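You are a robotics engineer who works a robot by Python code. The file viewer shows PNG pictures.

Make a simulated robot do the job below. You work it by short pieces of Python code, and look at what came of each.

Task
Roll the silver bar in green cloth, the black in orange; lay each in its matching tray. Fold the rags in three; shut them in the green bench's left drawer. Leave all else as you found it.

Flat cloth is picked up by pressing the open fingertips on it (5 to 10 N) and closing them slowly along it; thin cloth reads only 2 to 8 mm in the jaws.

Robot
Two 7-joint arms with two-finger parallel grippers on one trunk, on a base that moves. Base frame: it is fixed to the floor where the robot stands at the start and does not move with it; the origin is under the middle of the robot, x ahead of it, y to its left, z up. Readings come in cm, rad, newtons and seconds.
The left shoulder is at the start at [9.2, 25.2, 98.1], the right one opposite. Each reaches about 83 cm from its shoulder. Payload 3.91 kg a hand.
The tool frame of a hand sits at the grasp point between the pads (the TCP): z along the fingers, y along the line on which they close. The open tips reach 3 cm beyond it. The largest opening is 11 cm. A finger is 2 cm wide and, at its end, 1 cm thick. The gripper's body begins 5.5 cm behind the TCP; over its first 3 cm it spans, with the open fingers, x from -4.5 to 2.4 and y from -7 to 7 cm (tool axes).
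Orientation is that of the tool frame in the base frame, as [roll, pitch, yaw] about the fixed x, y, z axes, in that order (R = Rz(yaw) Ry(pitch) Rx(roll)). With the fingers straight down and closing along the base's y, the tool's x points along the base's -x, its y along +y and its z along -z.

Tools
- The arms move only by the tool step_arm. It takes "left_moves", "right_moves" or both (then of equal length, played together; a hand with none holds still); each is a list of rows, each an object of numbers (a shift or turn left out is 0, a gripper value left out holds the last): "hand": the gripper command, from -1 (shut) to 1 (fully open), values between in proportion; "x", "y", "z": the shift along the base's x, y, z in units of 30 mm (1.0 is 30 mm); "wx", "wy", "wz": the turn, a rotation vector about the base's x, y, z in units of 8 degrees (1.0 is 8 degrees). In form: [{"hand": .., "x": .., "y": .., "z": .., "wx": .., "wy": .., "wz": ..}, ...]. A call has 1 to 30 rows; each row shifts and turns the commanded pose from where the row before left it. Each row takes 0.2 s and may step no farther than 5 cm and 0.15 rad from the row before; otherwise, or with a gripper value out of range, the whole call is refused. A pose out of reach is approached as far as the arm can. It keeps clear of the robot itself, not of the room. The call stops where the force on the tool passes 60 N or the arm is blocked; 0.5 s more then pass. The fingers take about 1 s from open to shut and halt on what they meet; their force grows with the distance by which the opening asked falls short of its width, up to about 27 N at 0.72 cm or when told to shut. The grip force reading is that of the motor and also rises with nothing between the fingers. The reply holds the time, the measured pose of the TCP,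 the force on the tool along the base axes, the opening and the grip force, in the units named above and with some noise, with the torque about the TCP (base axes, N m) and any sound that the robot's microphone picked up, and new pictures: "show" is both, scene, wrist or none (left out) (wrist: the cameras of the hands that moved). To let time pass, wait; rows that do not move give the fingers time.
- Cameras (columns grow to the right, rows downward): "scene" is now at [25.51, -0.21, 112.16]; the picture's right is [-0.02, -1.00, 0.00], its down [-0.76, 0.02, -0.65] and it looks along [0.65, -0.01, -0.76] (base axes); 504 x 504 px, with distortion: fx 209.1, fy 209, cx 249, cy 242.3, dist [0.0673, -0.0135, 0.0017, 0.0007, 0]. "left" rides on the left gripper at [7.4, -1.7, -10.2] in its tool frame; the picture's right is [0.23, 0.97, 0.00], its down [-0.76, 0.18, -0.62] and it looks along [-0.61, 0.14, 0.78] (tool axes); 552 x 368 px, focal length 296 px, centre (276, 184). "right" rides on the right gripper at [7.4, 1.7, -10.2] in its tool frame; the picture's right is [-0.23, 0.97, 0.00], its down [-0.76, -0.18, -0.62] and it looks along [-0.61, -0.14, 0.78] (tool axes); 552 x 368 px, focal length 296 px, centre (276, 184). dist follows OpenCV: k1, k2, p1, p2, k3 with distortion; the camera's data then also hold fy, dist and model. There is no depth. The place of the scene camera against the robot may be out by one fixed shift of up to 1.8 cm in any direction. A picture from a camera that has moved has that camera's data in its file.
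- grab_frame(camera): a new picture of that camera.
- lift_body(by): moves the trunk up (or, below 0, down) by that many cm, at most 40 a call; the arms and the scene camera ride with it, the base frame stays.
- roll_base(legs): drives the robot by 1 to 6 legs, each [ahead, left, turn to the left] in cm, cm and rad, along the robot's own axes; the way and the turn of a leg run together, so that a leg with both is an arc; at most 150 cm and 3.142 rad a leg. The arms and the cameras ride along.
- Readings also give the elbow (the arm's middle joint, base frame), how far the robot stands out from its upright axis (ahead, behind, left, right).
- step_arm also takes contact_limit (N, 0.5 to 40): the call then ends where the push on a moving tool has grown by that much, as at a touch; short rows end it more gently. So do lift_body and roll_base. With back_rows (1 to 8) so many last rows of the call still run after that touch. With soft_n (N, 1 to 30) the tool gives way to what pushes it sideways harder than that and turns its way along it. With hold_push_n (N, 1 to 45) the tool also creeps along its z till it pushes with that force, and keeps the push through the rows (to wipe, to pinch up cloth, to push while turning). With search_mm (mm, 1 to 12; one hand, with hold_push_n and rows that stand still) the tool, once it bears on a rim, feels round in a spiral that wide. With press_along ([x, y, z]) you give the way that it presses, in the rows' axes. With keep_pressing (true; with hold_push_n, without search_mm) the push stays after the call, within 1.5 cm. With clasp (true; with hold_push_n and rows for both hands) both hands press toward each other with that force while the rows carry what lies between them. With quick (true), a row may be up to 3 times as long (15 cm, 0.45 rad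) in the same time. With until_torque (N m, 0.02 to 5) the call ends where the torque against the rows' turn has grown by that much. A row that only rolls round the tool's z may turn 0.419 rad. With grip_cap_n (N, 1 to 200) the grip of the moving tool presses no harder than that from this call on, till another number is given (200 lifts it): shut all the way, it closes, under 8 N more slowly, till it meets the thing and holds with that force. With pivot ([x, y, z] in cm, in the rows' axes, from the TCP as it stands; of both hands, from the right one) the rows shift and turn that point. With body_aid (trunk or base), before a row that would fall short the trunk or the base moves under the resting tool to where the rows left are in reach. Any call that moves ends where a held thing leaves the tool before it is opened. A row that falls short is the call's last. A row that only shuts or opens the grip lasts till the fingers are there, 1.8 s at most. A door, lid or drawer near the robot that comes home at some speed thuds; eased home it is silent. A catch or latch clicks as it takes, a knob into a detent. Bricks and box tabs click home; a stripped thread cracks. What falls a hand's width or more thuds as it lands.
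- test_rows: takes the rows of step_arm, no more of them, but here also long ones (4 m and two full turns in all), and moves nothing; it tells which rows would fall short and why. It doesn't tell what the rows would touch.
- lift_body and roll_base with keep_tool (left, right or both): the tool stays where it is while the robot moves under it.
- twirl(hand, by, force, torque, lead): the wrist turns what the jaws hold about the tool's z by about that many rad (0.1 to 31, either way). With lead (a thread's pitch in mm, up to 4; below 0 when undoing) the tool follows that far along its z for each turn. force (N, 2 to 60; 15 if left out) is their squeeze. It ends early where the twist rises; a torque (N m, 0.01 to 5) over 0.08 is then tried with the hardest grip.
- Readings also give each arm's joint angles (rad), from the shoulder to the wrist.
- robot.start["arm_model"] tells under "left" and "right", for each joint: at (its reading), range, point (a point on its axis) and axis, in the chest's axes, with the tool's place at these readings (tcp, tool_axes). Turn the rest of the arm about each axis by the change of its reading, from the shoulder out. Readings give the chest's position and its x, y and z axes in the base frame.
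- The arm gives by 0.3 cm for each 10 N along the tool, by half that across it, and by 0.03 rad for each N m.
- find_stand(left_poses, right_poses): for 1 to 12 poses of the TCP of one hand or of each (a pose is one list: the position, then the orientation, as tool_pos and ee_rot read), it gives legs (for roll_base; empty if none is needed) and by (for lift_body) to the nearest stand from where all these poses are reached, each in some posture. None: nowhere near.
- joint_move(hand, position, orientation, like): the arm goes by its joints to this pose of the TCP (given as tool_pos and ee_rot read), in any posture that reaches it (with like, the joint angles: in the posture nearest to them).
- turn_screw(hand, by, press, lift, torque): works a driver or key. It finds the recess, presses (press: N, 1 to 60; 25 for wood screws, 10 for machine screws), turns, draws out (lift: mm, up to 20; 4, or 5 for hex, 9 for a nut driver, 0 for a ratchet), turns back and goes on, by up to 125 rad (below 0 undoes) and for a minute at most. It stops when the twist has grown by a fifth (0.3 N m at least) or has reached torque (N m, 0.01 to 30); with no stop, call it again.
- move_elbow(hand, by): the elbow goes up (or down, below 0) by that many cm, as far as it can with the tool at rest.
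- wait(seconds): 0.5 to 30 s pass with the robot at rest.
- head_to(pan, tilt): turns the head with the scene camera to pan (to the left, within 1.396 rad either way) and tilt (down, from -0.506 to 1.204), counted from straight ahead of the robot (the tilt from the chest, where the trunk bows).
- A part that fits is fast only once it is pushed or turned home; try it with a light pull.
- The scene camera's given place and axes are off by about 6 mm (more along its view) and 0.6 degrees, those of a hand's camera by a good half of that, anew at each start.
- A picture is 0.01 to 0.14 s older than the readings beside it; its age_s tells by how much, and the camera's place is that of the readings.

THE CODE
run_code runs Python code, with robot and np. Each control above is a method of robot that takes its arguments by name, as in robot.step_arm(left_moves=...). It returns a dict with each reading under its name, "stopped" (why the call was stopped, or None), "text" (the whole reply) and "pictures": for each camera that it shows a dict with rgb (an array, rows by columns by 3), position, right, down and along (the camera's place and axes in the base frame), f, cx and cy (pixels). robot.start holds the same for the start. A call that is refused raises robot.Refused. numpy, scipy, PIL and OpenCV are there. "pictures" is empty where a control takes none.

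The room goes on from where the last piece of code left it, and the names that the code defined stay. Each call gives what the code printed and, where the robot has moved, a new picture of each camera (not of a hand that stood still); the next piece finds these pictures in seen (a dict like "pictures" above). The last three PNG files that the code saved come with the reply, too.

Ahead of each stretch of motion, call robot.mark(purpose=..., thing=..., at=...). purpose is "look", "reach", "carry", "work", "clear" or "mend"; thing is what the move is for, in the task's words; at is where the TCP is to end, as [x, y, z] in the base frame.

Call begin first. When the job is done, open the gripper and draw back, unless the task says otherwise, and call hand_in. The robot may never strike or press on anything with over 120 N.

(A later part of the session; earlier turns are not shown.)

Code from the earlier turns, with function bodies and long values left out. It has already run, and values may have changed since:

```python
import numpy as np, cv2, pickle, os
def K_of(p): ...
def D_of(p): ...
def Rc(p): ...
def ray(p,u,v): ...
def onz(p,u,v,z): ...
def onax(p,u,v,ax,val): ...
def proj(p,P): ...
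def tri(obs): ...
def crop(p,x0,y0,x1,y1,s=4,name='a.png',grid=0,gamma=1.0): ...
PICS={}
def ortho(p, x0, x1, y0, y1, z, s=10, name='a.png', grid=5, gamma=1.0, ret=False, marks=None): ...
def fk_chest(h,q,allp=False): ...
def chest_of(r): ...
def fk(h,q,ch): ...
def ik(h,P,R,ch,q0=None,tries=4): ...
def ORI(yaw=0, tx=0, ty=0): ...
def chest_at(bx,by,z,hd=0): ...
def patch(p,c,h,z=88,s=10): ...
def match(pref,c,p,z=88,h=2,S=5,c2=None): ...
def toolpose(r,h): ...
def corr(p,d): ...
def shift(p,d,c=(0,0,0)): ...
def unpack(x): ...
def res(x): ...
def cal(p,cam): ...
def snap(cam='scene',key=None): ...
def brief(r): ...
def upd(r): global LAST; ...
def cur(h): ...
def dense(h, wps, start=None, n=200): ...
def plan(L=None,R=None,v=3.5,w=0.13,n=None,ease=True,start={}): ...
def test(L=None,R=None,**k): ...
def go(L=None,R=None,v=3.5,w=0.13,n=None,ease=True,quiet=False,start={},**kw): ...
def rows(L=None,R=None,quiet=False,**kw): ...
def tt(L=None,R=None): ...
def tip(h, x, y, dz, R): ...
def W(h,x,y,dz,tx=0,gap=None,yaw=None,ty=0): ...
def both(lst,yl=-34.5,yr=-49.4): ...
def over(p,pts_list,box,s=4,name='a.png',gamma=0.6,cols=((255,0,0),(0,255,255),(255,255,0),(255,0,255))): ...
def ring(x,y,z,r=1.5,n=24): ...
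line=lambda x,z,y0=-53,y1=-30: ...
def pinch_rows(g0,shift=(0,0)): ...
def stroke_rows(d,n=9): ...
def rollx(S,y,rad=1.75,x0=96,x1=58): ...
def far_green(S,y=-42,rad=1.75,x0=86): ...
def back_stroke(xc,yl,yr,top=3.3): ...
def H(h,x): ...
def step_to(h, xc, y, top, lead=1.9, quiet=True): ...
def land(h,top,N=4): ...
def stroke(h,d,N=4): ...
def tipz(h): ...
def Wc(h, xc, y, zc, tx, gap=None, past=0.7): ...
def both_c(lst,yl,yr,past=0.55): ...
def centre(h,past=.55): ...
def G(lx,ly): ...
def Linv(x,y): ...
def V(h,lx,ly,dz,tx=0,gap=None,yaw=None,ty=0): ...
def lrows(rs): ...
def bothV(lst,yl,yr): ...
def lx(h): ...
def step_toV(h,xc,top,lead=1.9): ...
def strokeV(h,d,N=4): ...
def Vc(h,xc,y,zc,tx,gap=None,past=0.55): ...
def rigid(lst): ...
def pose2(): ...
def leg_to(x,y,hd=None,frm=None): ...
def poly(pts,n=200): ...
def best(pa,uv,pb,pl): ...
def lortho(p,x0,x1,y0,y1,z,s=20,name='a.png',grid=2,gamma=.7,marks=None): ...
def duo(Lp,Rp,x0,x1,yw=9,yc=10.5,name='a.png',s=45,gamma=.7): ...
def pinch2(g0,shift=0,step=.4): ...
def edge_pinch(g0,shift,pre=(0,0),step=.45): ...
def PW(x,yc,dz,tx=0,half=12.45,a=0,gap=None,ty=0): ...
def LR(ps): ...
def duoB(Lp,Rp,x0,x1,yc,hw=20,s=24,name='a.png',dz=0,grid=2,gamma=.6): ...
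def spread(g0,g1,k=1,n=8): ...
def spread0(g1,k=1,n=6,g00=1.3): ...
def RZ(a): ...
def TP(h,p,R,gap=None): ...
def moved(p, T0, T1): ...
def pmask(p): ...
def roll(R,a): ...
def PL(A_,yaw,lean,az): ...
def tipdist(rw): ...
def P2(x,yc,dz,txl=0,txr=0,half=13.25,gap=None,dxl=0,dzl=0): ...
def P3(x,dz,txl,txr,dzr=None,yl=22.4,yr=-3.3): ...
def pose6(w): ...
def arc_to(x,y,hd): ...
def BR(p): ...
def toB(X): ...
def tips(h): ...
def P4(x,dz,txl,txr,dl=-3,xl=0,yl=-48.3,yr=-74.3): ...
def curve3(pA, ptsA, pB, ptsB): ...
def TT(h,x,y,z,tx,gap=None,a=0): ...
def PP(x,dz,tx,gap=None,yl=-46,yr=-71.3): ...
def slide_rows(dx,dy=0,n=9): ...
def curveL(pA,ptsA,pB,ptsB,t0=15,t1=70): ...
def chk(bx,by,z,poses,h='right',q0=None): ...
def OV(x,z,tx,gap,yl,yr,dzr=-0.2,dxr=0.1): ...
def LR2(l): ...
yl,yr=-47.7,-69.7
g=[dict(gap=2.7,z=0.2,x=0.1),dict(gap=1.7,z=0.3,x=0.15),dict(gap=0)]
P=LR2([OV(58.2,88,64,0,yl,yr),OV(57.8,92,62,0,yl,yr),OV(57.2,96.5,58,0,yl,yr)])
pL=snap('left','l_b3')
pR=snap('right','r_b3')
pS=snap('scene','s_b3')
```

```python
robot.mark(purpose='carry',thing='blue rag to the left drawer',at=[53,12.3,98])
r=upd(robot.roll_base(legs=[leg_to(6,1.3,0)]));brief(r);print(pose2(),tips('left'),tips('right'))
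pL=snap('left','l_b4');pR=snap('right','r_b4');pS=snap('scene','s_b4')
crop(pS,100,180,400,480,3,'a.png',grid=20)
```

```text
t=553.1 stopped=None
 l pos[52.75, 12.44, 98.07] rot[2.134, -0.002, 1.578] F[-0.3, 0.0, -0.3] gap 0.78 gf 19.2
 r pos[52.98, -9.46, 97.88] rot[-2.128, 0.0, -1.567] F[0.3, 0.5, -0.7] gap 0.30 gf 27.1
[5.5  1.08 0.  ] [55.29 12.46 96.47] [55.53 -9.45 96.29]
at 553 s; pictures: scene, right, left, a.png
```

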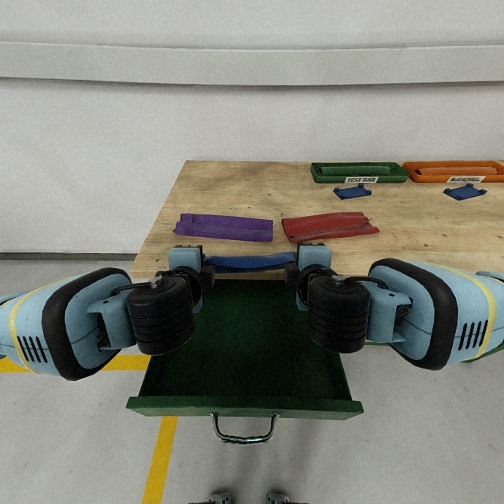

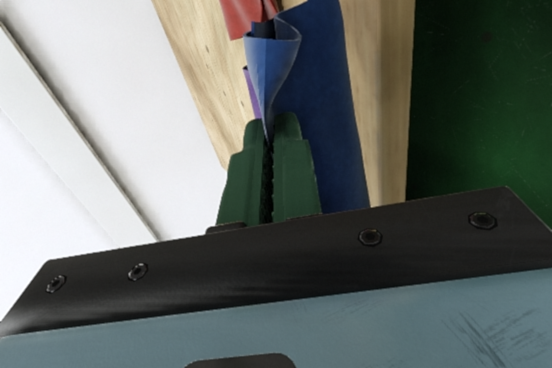

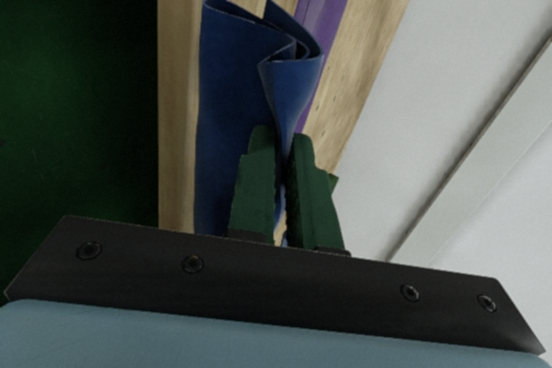

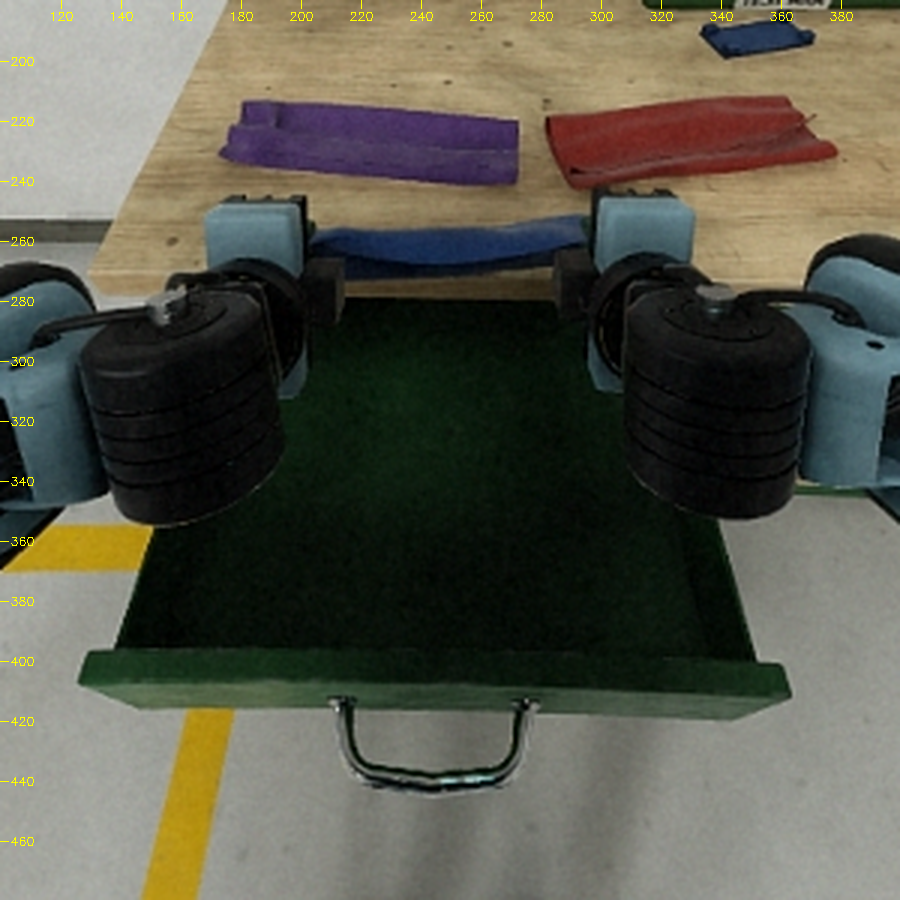

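```python
crop(pS,120,340,200,425,10,'a.png',grid=10,gamma=0.4);crop(pS,290,340,370,425,10,'b.png',grid=10,gamma=0.4)
for z in (82,81,80):
    print(z,[onz(pS,u,v,z).round(1) for u,v in [(138,395),(150,357),(351.5,398),(341,358),(126,407),(363.5,412),(129,396),(360,401)]])
```

```text
82 [array([32.7, 22.8, 82. ]), array([39.2, 22.8, 82. ]), array([ 32.5, -18.6,  82. ]), array([ 39.3, -18.8,  82. ]), array([31. , 24.3, 82. ]), array([ 30.5, -20. ,  82. ]), array([32.6, 24.5, 82. ]), array([ 32.1, -20. ,  82. ])]
81 [array([32.9, 23.2, 81. ]), array([39.5, 23.3, 81. ]), array([ 32.6, -19. ,  81. ]), array([ 39.6, -19.2,  81. ]), array([31.1, 24.8, 81. ]), array([ 30.6, -20.5,  81. ]), array([32.8, 24.9, 81. ]), array([ 32.2, -20.4,  81. ])]
80 [array([33. , 23.6, 80. ]), array([39.8, 23.7, 80. ]), array([ 32.8, -19.4,  80. ]), array([ 39.9, -19.6,  80. ]), array([31.2, 25.2, 80. ]), array([ 30.8, -20.9,  80. ]), array([32.9, 25.4, 80. ]), array([ 32.4, -20.9,  80. ])]
at 553 s; pictures: a.png, b.png
```

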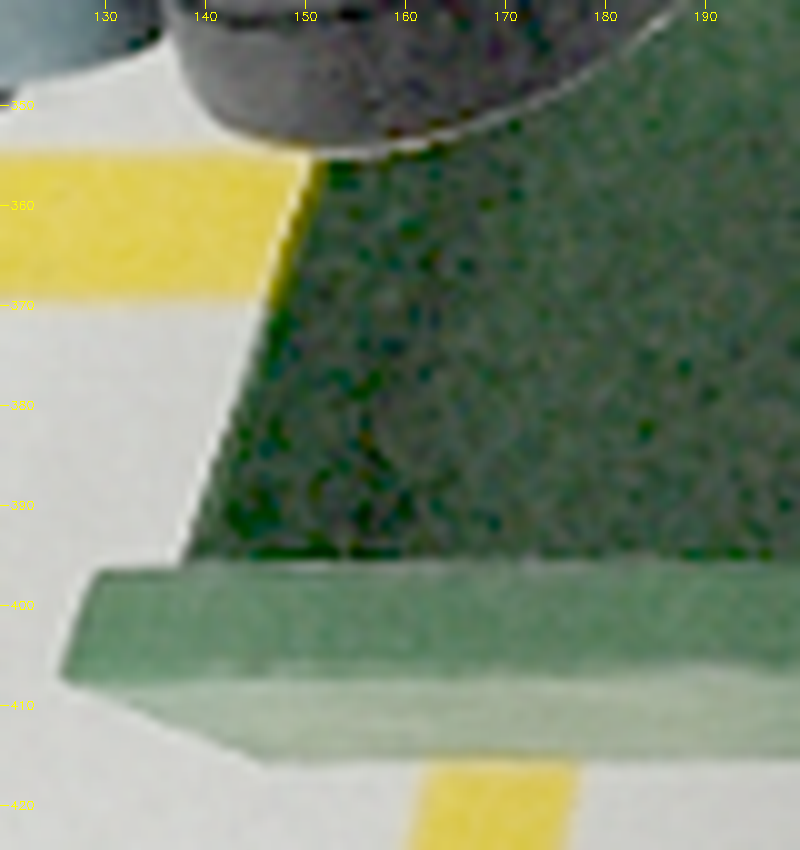

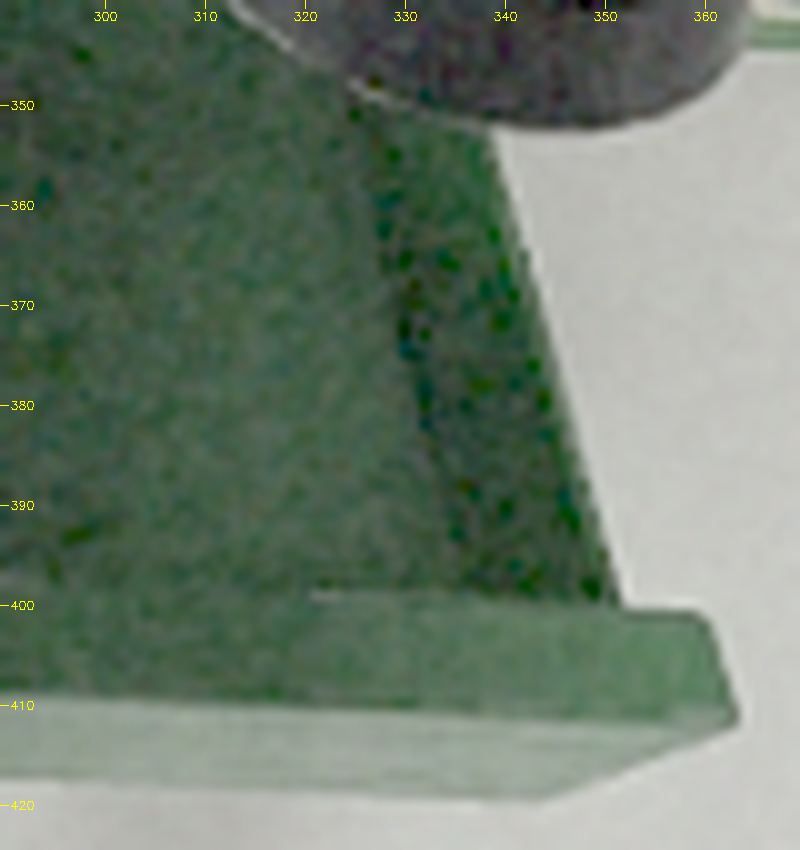

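```python
for yw in (-18.4,-18.9): print([onax(pS,u,v,1,yw).round(1) for u,v in [(335.5,395),(326,352)]])
A=[(190,274.5),(206,274),(250,272.5),(285,269.5),(310,268)]
print(curve3(pS,A,pL,[(201,10),(198,100),(194,200)]),curve3(pS,A,pR,[(342,10),(353,100),(368,200)]))
P0,R0=cur('left');print(R0.round(2))
for s in (8.5,11.5,13,14.5,16):
    print(s,[proj(pS,P0+R0@np.array([xx,w,3-s]))[0].round(0) for xx,w in[(2.4,7),(-2.4,7),(2.4,-7),(-2.4,-7)]])
crop(pS,150,235,230,320,10,'a.png',grid=5)
```

```text
[array([ 34.2, -18.4,  73.8]), array([ 42.8, -18.4,  74.5])]
[array([ 34.5, -18.9,  72.3]), array([ 43.2, -18.9,  73. ])]
[[53.35 17.45 92.57]
 [53.07 13.89 93.02]
 [53.29  7.57 93.1 ]] [[ 57.62 -13.11  89.68]
 [ 57.    -8.11  89.92]
 [ 55.97  -0.21  90.09]]
[[-0.01  0.53  0.85]
 [ 1.    0.    0.01]
 [ 0.    0.85 -0.53]]
8.5 [array([175., 234.]), array([202., 235.]), array([180., 305.]), array([205., 305.])]
11.5 [array([169., 238.]), array([198., 238.]), array([175., 314.]), array([201., 314.])]
13 [array([165., 240.]), array([196., 240.]), array([172., 319.]), array([200., 318.])]
14.5 [array([161., 242.]), array([193., 242.]), array([168., 324.]), array([197., 324.])]
16 [array([157., 244.]), array([191., 244.]), array([165., 330.]), array([195., 330.])]
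at 553 s; pictures: a.png
```

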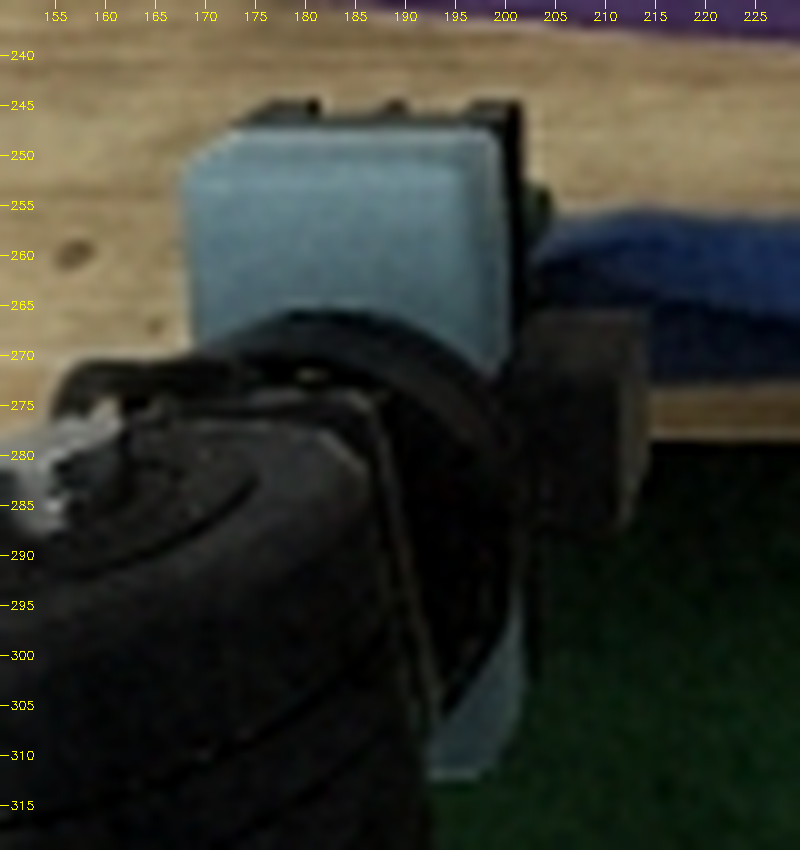

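```python
yl,yr=13.0,-9.0
P=LR2([OV(53.6,94.5,55,0,yl,yr),OV(53.6,89,52,0,yl,yr),OV(54.8,84.5,50,0,yl,yr),OV(56.2,81.6,50,0,yl,yr)])
P2=LR2([OV(54.0,78.6,47,0,yl,yr),OV(51,75.8,43,0,yl,yr),OV(48.6,74.0,40,0,yl,yr)])
if 'every row' in tt(L=P['L']+P2['L'],R=P['R']+P2['R']):
    robot.mark(purpose='carry',thing='blue rag into the left drawer',at=list(P2['L'][-1][0]))
    r=go(**P,v=2.0)
pL=snap('left','l_b5');pR=snap('right','r_b5');pS=snap('scene','s_b5')
crop(pS,150,230,350,400,5,'a.png',gamma=.6)
```

```text
6 rows: every row is in reach
t=555.7 stopped=None
 l pos[53.92, 12.99, 83.47] rot[2.265, -0.003, 1.574] F[-0.4, -0.1, -0.3] gap 0.78 gf 18.7
 r pos[54.0, -8.99, 83.29] rot[-2.265, 0.0, -1.571] F[0.1, 0.7, -0.6] gap 0.30 gf 27.7
  left joints allow a turn about the tool's z of: [3.84, -3.665]
  right joints allow a turn about the tool's z of: [4.189, -3.84]
at 556 s; pictures: scene, right, left, a.png
```

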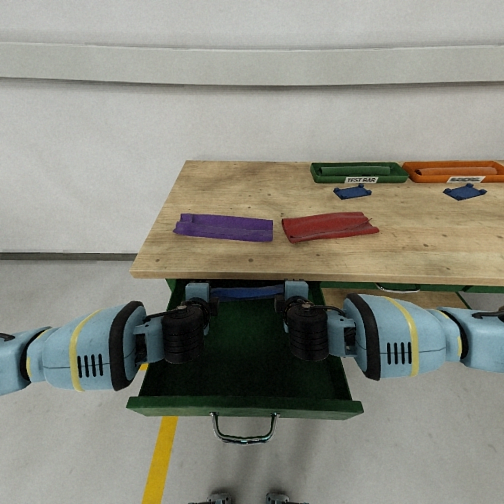

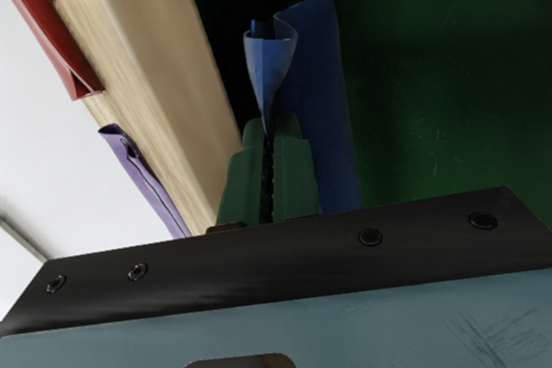

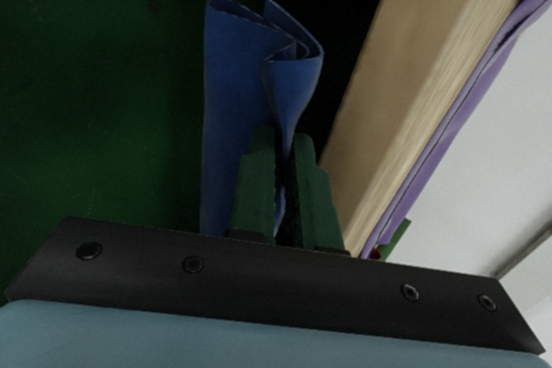

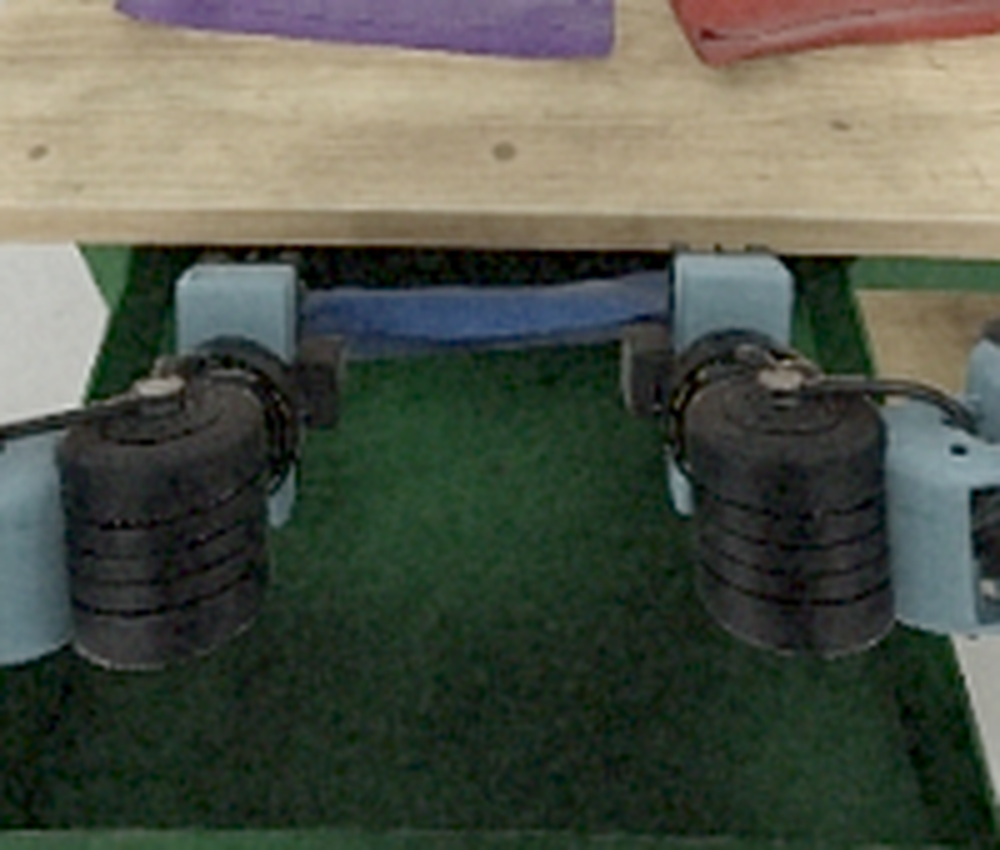

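```python
r=go(**P2,v=1.2,contact_limit=8)
pL=snap('left','l_b6');pR=snap('right','r_b6');pS=snap('scene','s_b6')
crop(pS,150,260,350,400,5,'a.png',gamma=.55);crop(pL,120,0,440,250,3,'b.png',gamma=.55);crop(pR,120,0,440,250,3,'c.png',gamma=.55)
```

```text
t=560.5 stopped=None
 l pos[46.68, 13.03, 76.38] rot[2.445, 0.003, 1.569] F[0.2, -0.4, -0.2] gap 0.76 gf 18.7
 r pos[46.73, -9.03, 76.11] rot[-2.444, 0.0, -1.571] F[0.1, 0.5, -0.3] gap 0.30 gf 26.8
  left joints allow a turn about the tool's z of: [3.84, -3.665]
  right joints allow a turn about the tool's z of: [4.014, -3.84]
at 561 s; pictures: scene, right, left, a.png, b.png, c.png
```

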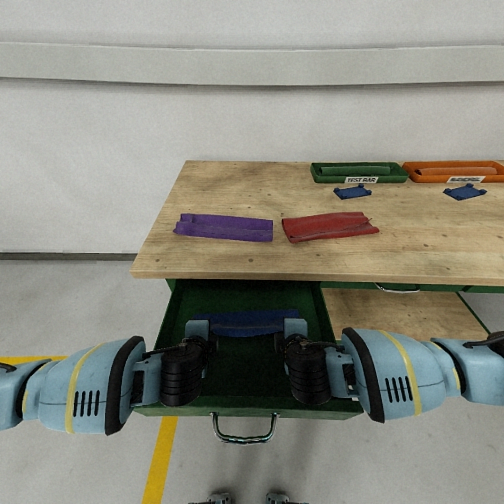

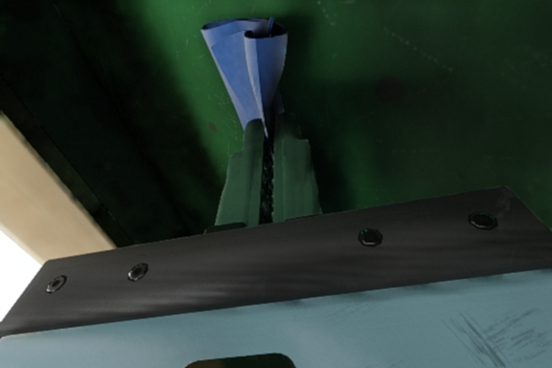

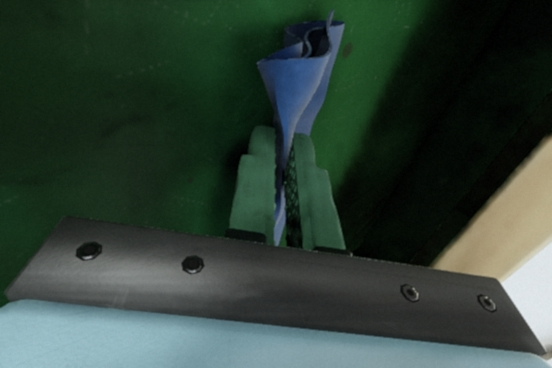

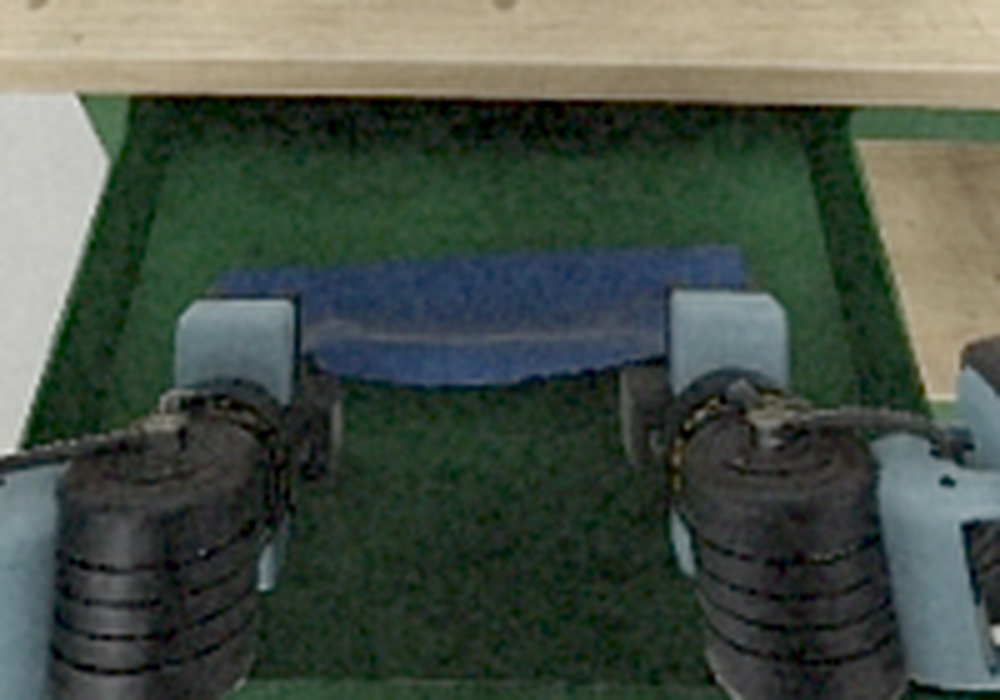

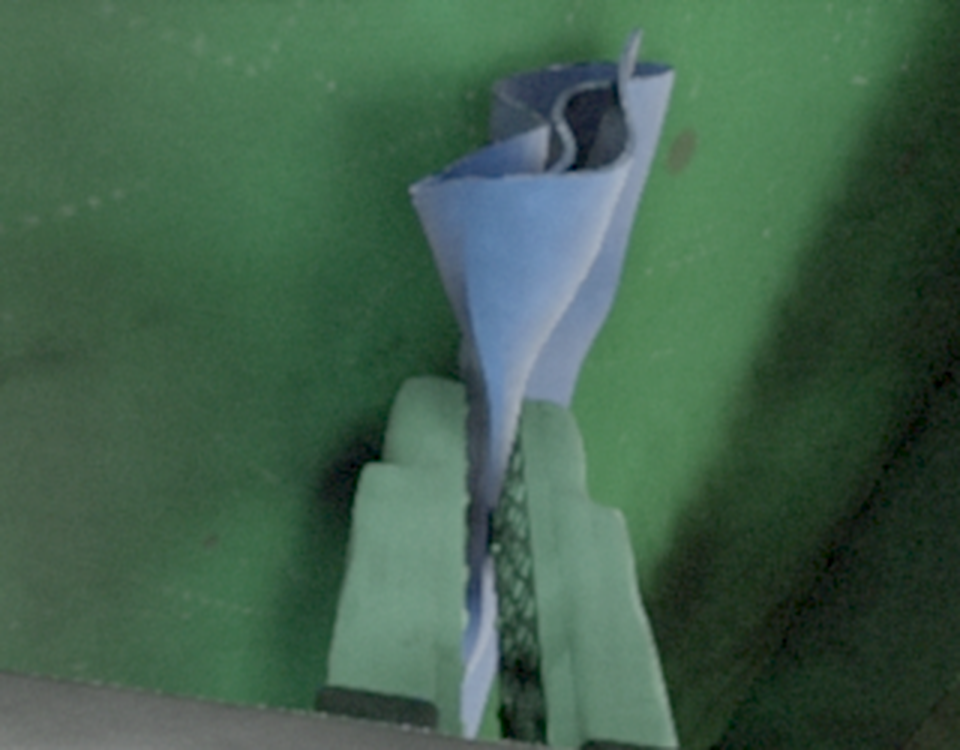

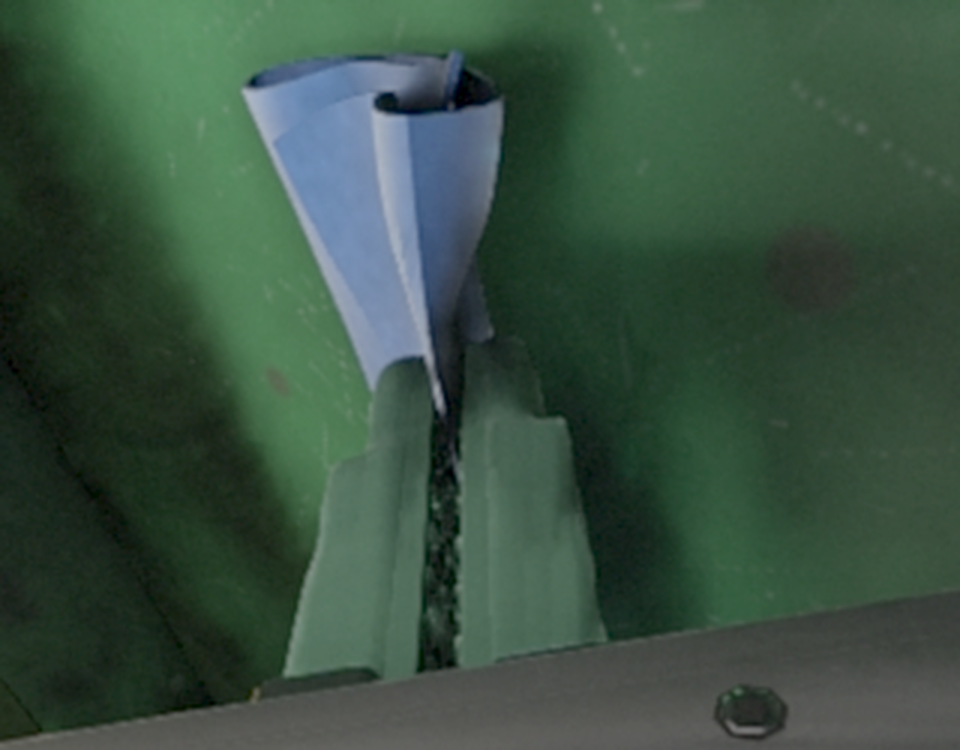

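```python
q=dict(PICS['s_d1']);q['position']=np.array(q['position'])+[-6.53,0.6,0]
print(tri([(q,211,289),(pR,390,89.5)]))
print(tri([(q,181.5,273),(pR,212.5,127)]))
print([onz(pS,u,v,72.8).round(1) for u,v in[(194,314.5),(297,309),(238,337)]])
```

```text
(array([44.69, -9.7 , 70.  ]), [array([0.2, 0.5]), array([-3.4,  2.3])])
(array([50.42, -4.55, 74.84]), [array([15. , -5.4]), array([48.9, 72.2])])
[array([53.1, 17.7, 72.8]), array([ 55. , -13.4,  72.8]), array([46.7,  4.3, 72.8])]
at 561 s; pictures: none, as the robot has not moved
```

```python
P3=LR2([OV(46.5,72.9,34,0,yl,yr,dzr=-0.1)])
r=go(**P3,v=0.7,contact_limit=5)
pL=snap('left','l_b7');pR=snap('right','r_b7');pS=snap('scene','s_b7')
crop(pS,150,260,350,400,5,'a.png',gamma=.55);crop(pL,120,0,440,250,3,'b.png',gamma=.55);crop(pR,120,0,440,250,3,'c.png',gamma=.55)
```

```text
t=562.0 stopped=None
 l pos[44.82, 13.0, 75.32] rot[2.551, 0.004, 1.571] F[0.1, 0.4, -0.2] gap 0.76 gf 17.8
 r pos[44.96, -8.95, 75.32] rot[-2.55, 0.0, -1.571] F[0.2, 0.3, -0.1] gap 0.30 gf 26.7
  left joints allow a turn about the tool's z of: [3.84, -3.665]
  right joints allow a turn about the tool's z of: [4.014, -3.84]
at 562 s; pictures: scene, right, left, a.png, b.png, c.png
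```

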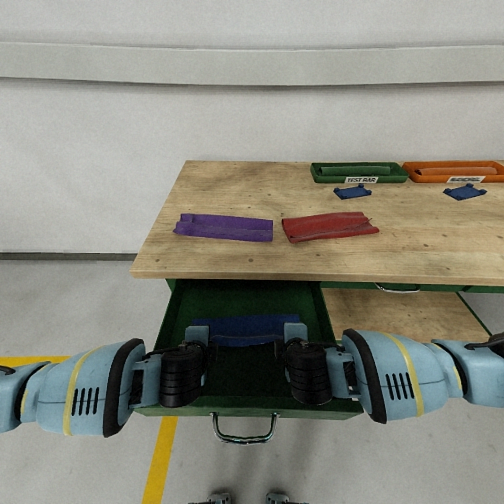

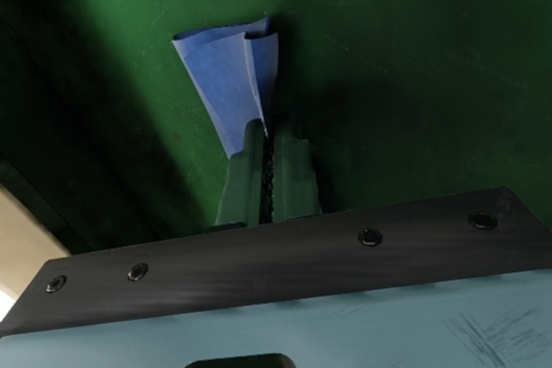

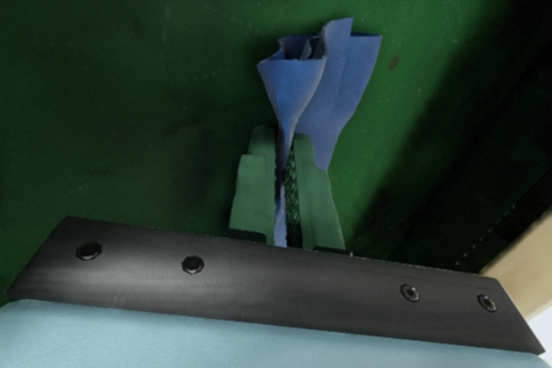

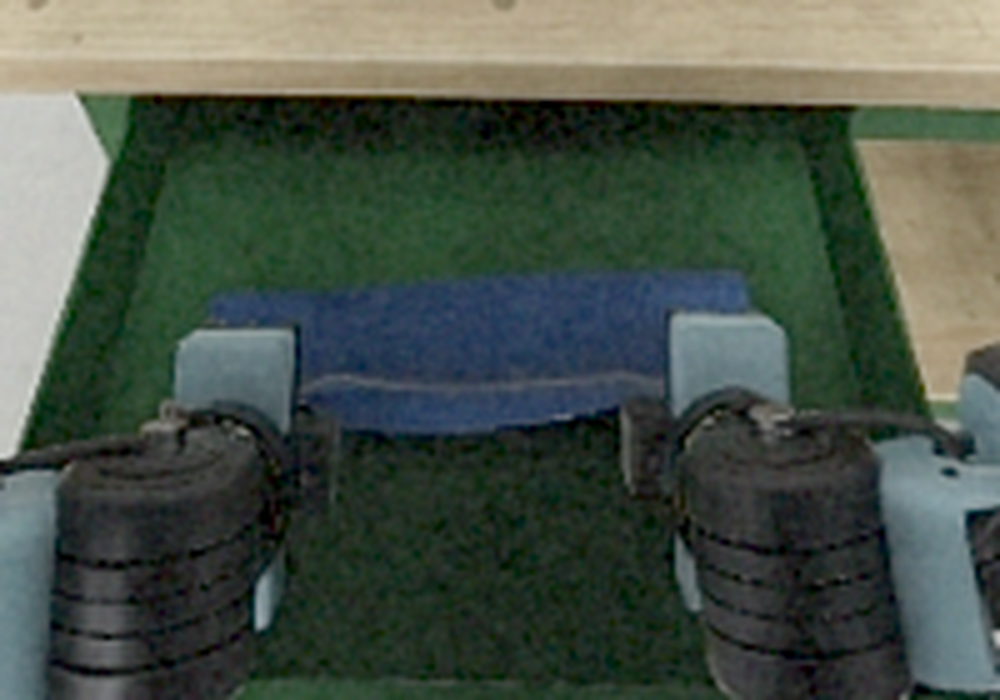

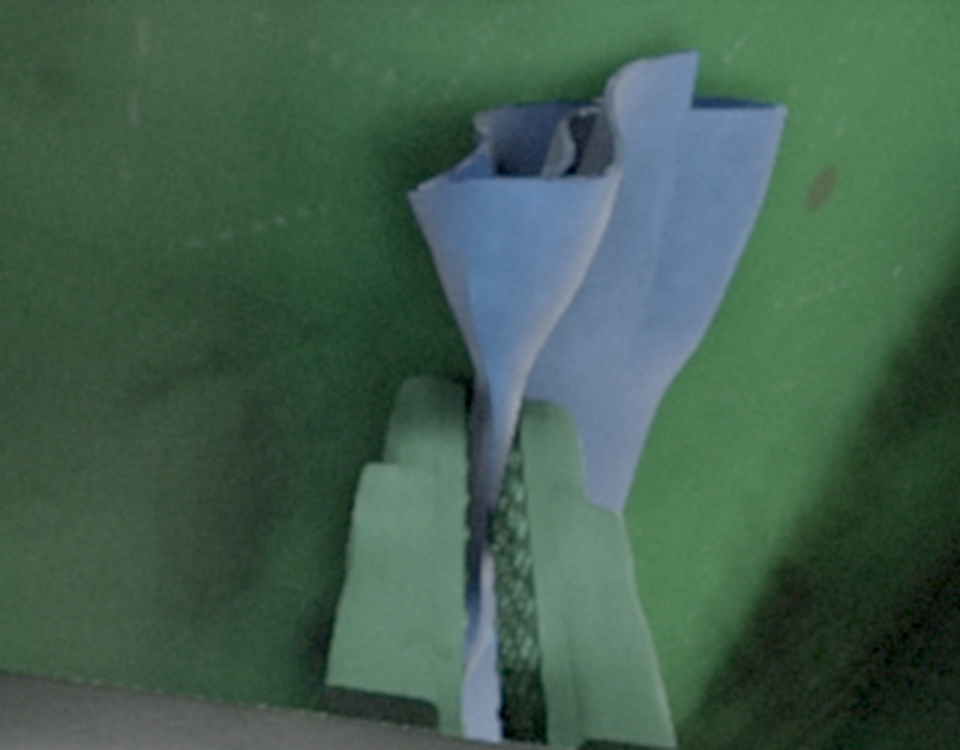

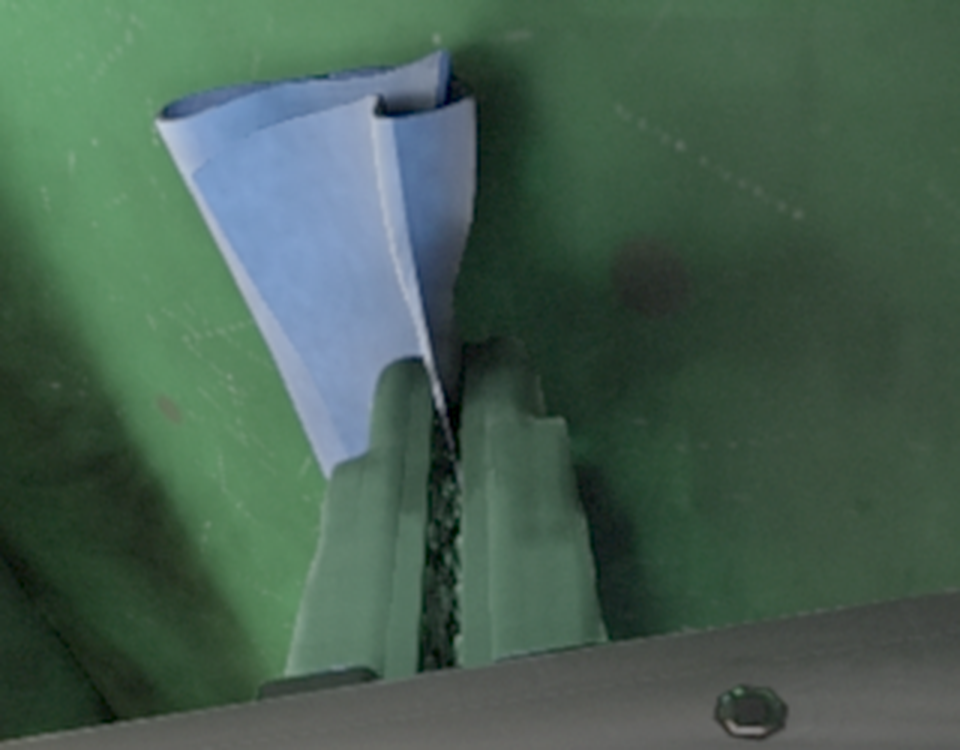

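```python
P4=LR2([OV(44.6,73.9,28,2.4,yl,yr,dzr=-0.1),OV(43.5,76.2,22,2.4,yl,yr),OV(45,82,22,2.0,yl,yr),OV(52,90,24,0.8,yl+1.5,yr+2)])
if 'every row' in tt(**P4):
    robot.mark(purpose='clear',thing='blue rag: let go in the drawer',at=list(P4['L'][-1][0]))
    g=[dict(gap=1.5,z=0.15),dict(gap=2.4,z=0.15),dict(gap=2.4)]
    r=rows(L=g,R=g,quiet=True)
    r=go(L=P4['L'][:2],R=P4['R'][:2],v=1.0,contact_limit=6)
pL=snap('left','l_b8');pR=snap('right','r_b8');pS=snap('scene','s_b8')
crop(pS,150,260,350,400,5,'a.png',gamma=.55);crop(pL,120,0,440,250,3,'b.png',gamma=.55);crop(pR,120,0,440,250,3,'c.png',gamma=.55)
```

```text
6 rows: every row is in reach
t=565.1 stopped=None
 l pos[42.35, 12.98, 79.0] rot[2.756, -0.002, 1.565] F[0.2, -0.1, -0.1] gap 2.35 gf 0.1
 r pos[42.49, -8.99, 78.78] rot[-2.757, -0.002, -1.569] F[0.0, 0.4, -0.3] gap 2.40 gf 0.0
  left joints allow a turn about the tool's z of: [3.84, -3.84]
  right joints allow a turn about the tool's z of: [4.189, -3.84]
at 565 s; pictures: scene, right, left, a.png, b.png, c.png
```

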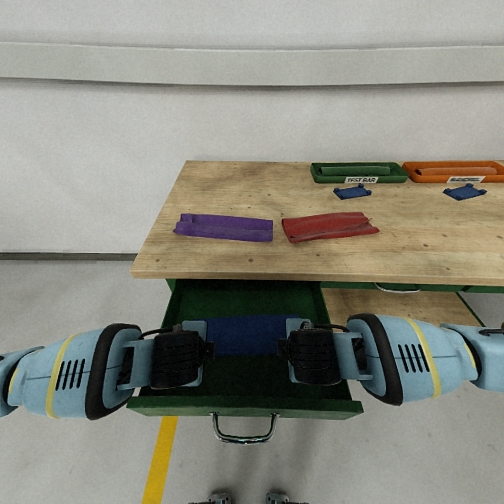

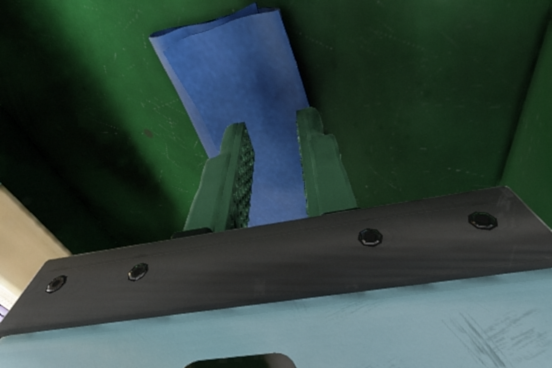

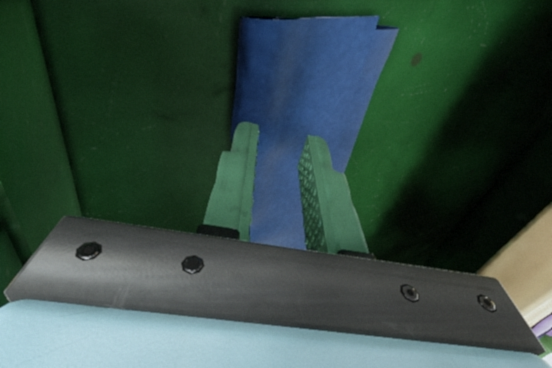

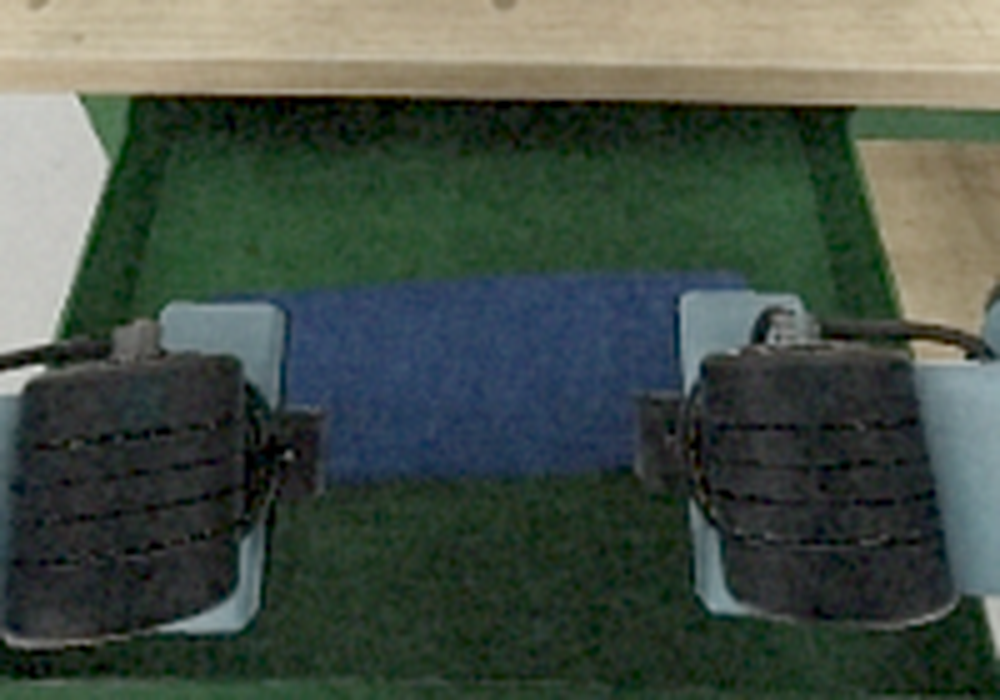

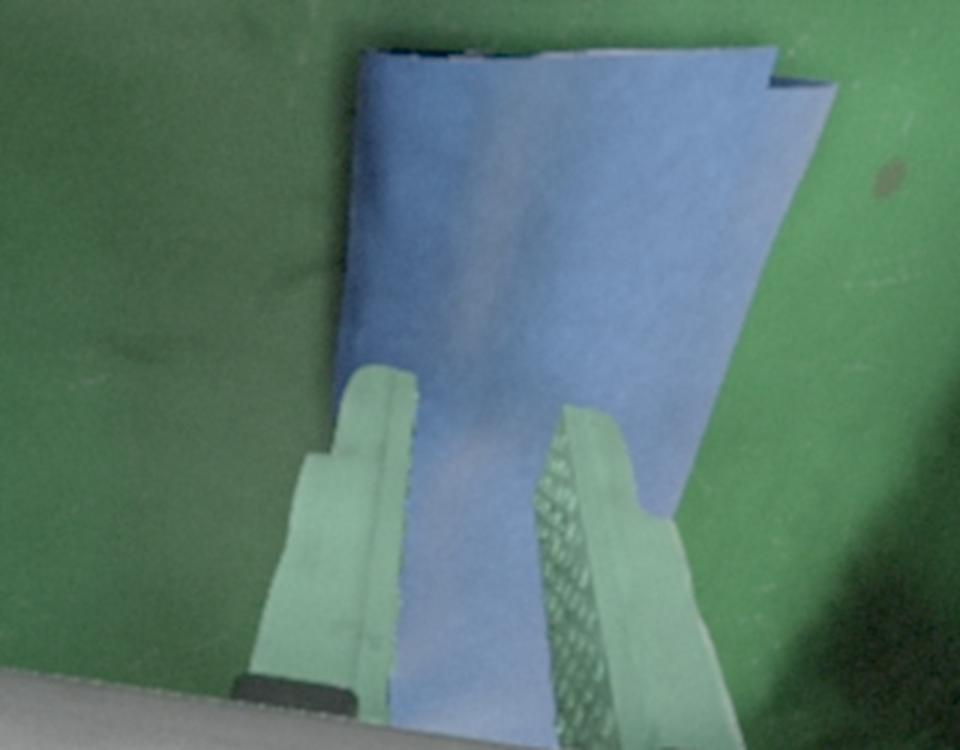

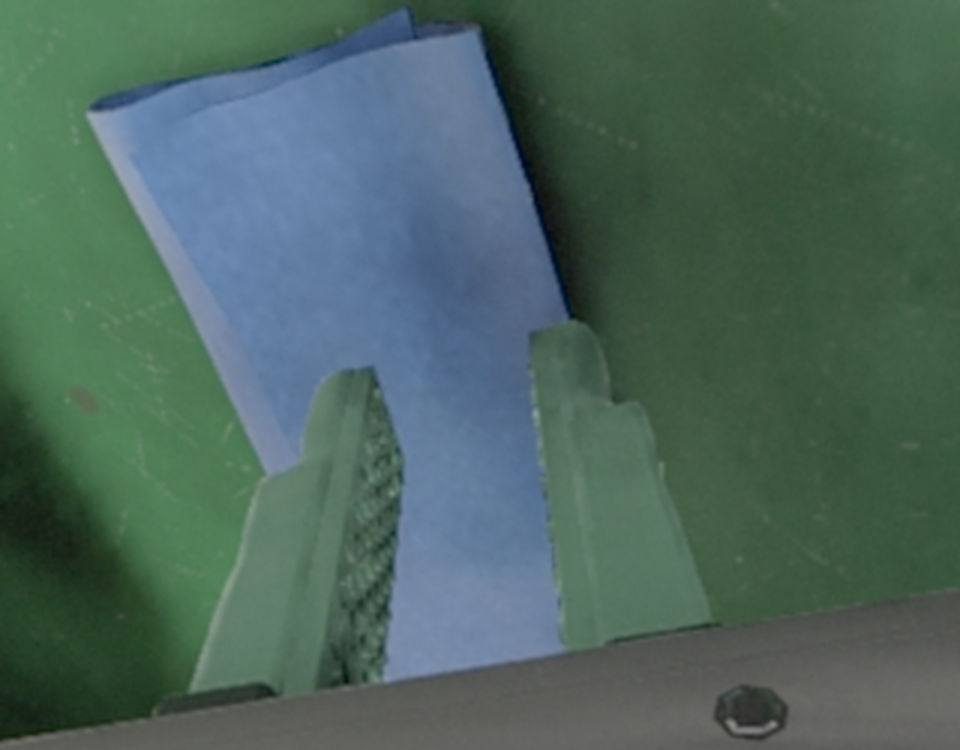

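```python
ortho(pS,55,90,-45,32,86.6,14,'a.png',grid=5,gamma=0.8)
print(tri([(PICS['l_b7'],393.5,62.5),(PICS['l_b8'],416.5,59.5),(PICS['l_b6'],347,50)]),tri([(PICS['r_b7'],176.5,136),(PICS['r_b8'],148,133.5),(PICS['r_b6'],212.5,127)]))
```

```text
(array([55.72, 16.68, 71.15]), [array([0.5, 0.1]), array([ 0.2, -0. ]), array([-0.7, -0.1])]) (array([59.94, -5.55, 70.43]), [array([-0.2,  0.1]), array([0.1, 0.1]), array([ 0.1, -0.2])])
at 565 s; pictures: a.png
```

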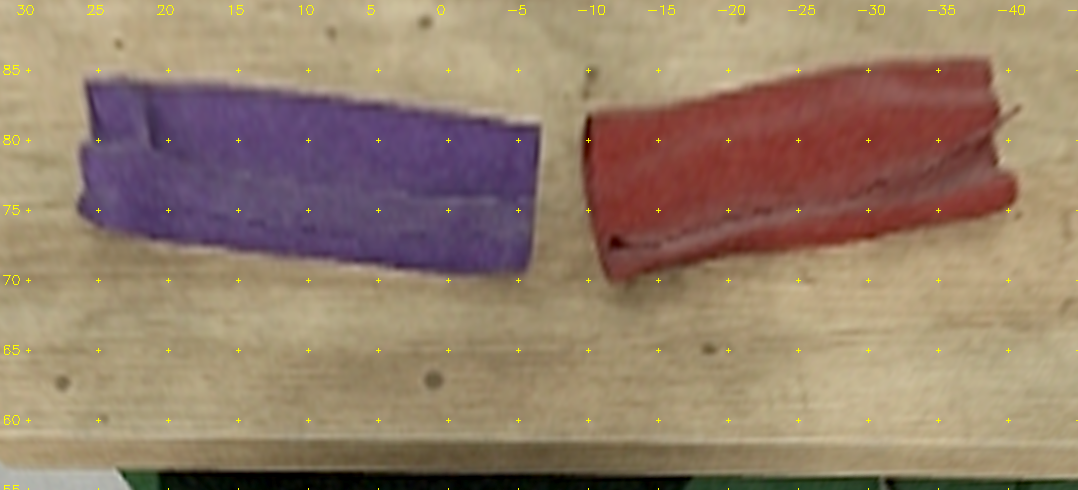

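```python
Lp=[TT('left',45.5,13.5,83,22,2.0),TT('left',54,16,91,22,1.0),TT('left',68,18.7,92,22,0),W('left',77.2,19.7,2.6,22,0)]
Rp=[TT('right',45.5,-8.5,83,22,2.0),TT('right',53.5,-5.5,91,22,1.0),TT('right',66,-1.8,92,22,0),W('right',75.0,-0.2,2.6,22,0)]
if 'every row' in tt(L=Lp+[W('left',77.4,19.7,0.3,22,0)],R=Rp+[W('right',75.1,-0.2,0.3,22,0)]):
    robot.mark(purpose='reach',thing='purple rag',at=list(Lp[-1][0]))
    r=go(L=Lp,R=Rp,v=3.8)
pL=snap('left','l_p0');pR=snap('right','r_p0');pS=snap('scene','s_p0')
crop(pL,120,0,440,250,3,'b.png',gamma=.8);crop(pR,120,0,440,250,3,'c.png',gamma=.8)
```

```text
11 rows: every row is in reach
t=568.2 stopped=None
 l pos[76.05, 19.69, 91.75] rot[2.761, 0.0, 1.573] F[0.1, 0.0, -0.1] gap 0.00 gf 20.4
 r pos[73.86, -0.18, 91.3] rot[-2.759, 0.0, -1.572] F[0.0, 0.4, -0.4] gap 0.00 gf 21.5
  left joints allow a turn about the tool's z of: [2.094, -4.712]
  right joints allow a turn about the tool's z of: [4.014, -2.269]
at 568 s; pictures: scene, right, left, b.png, c.png
```

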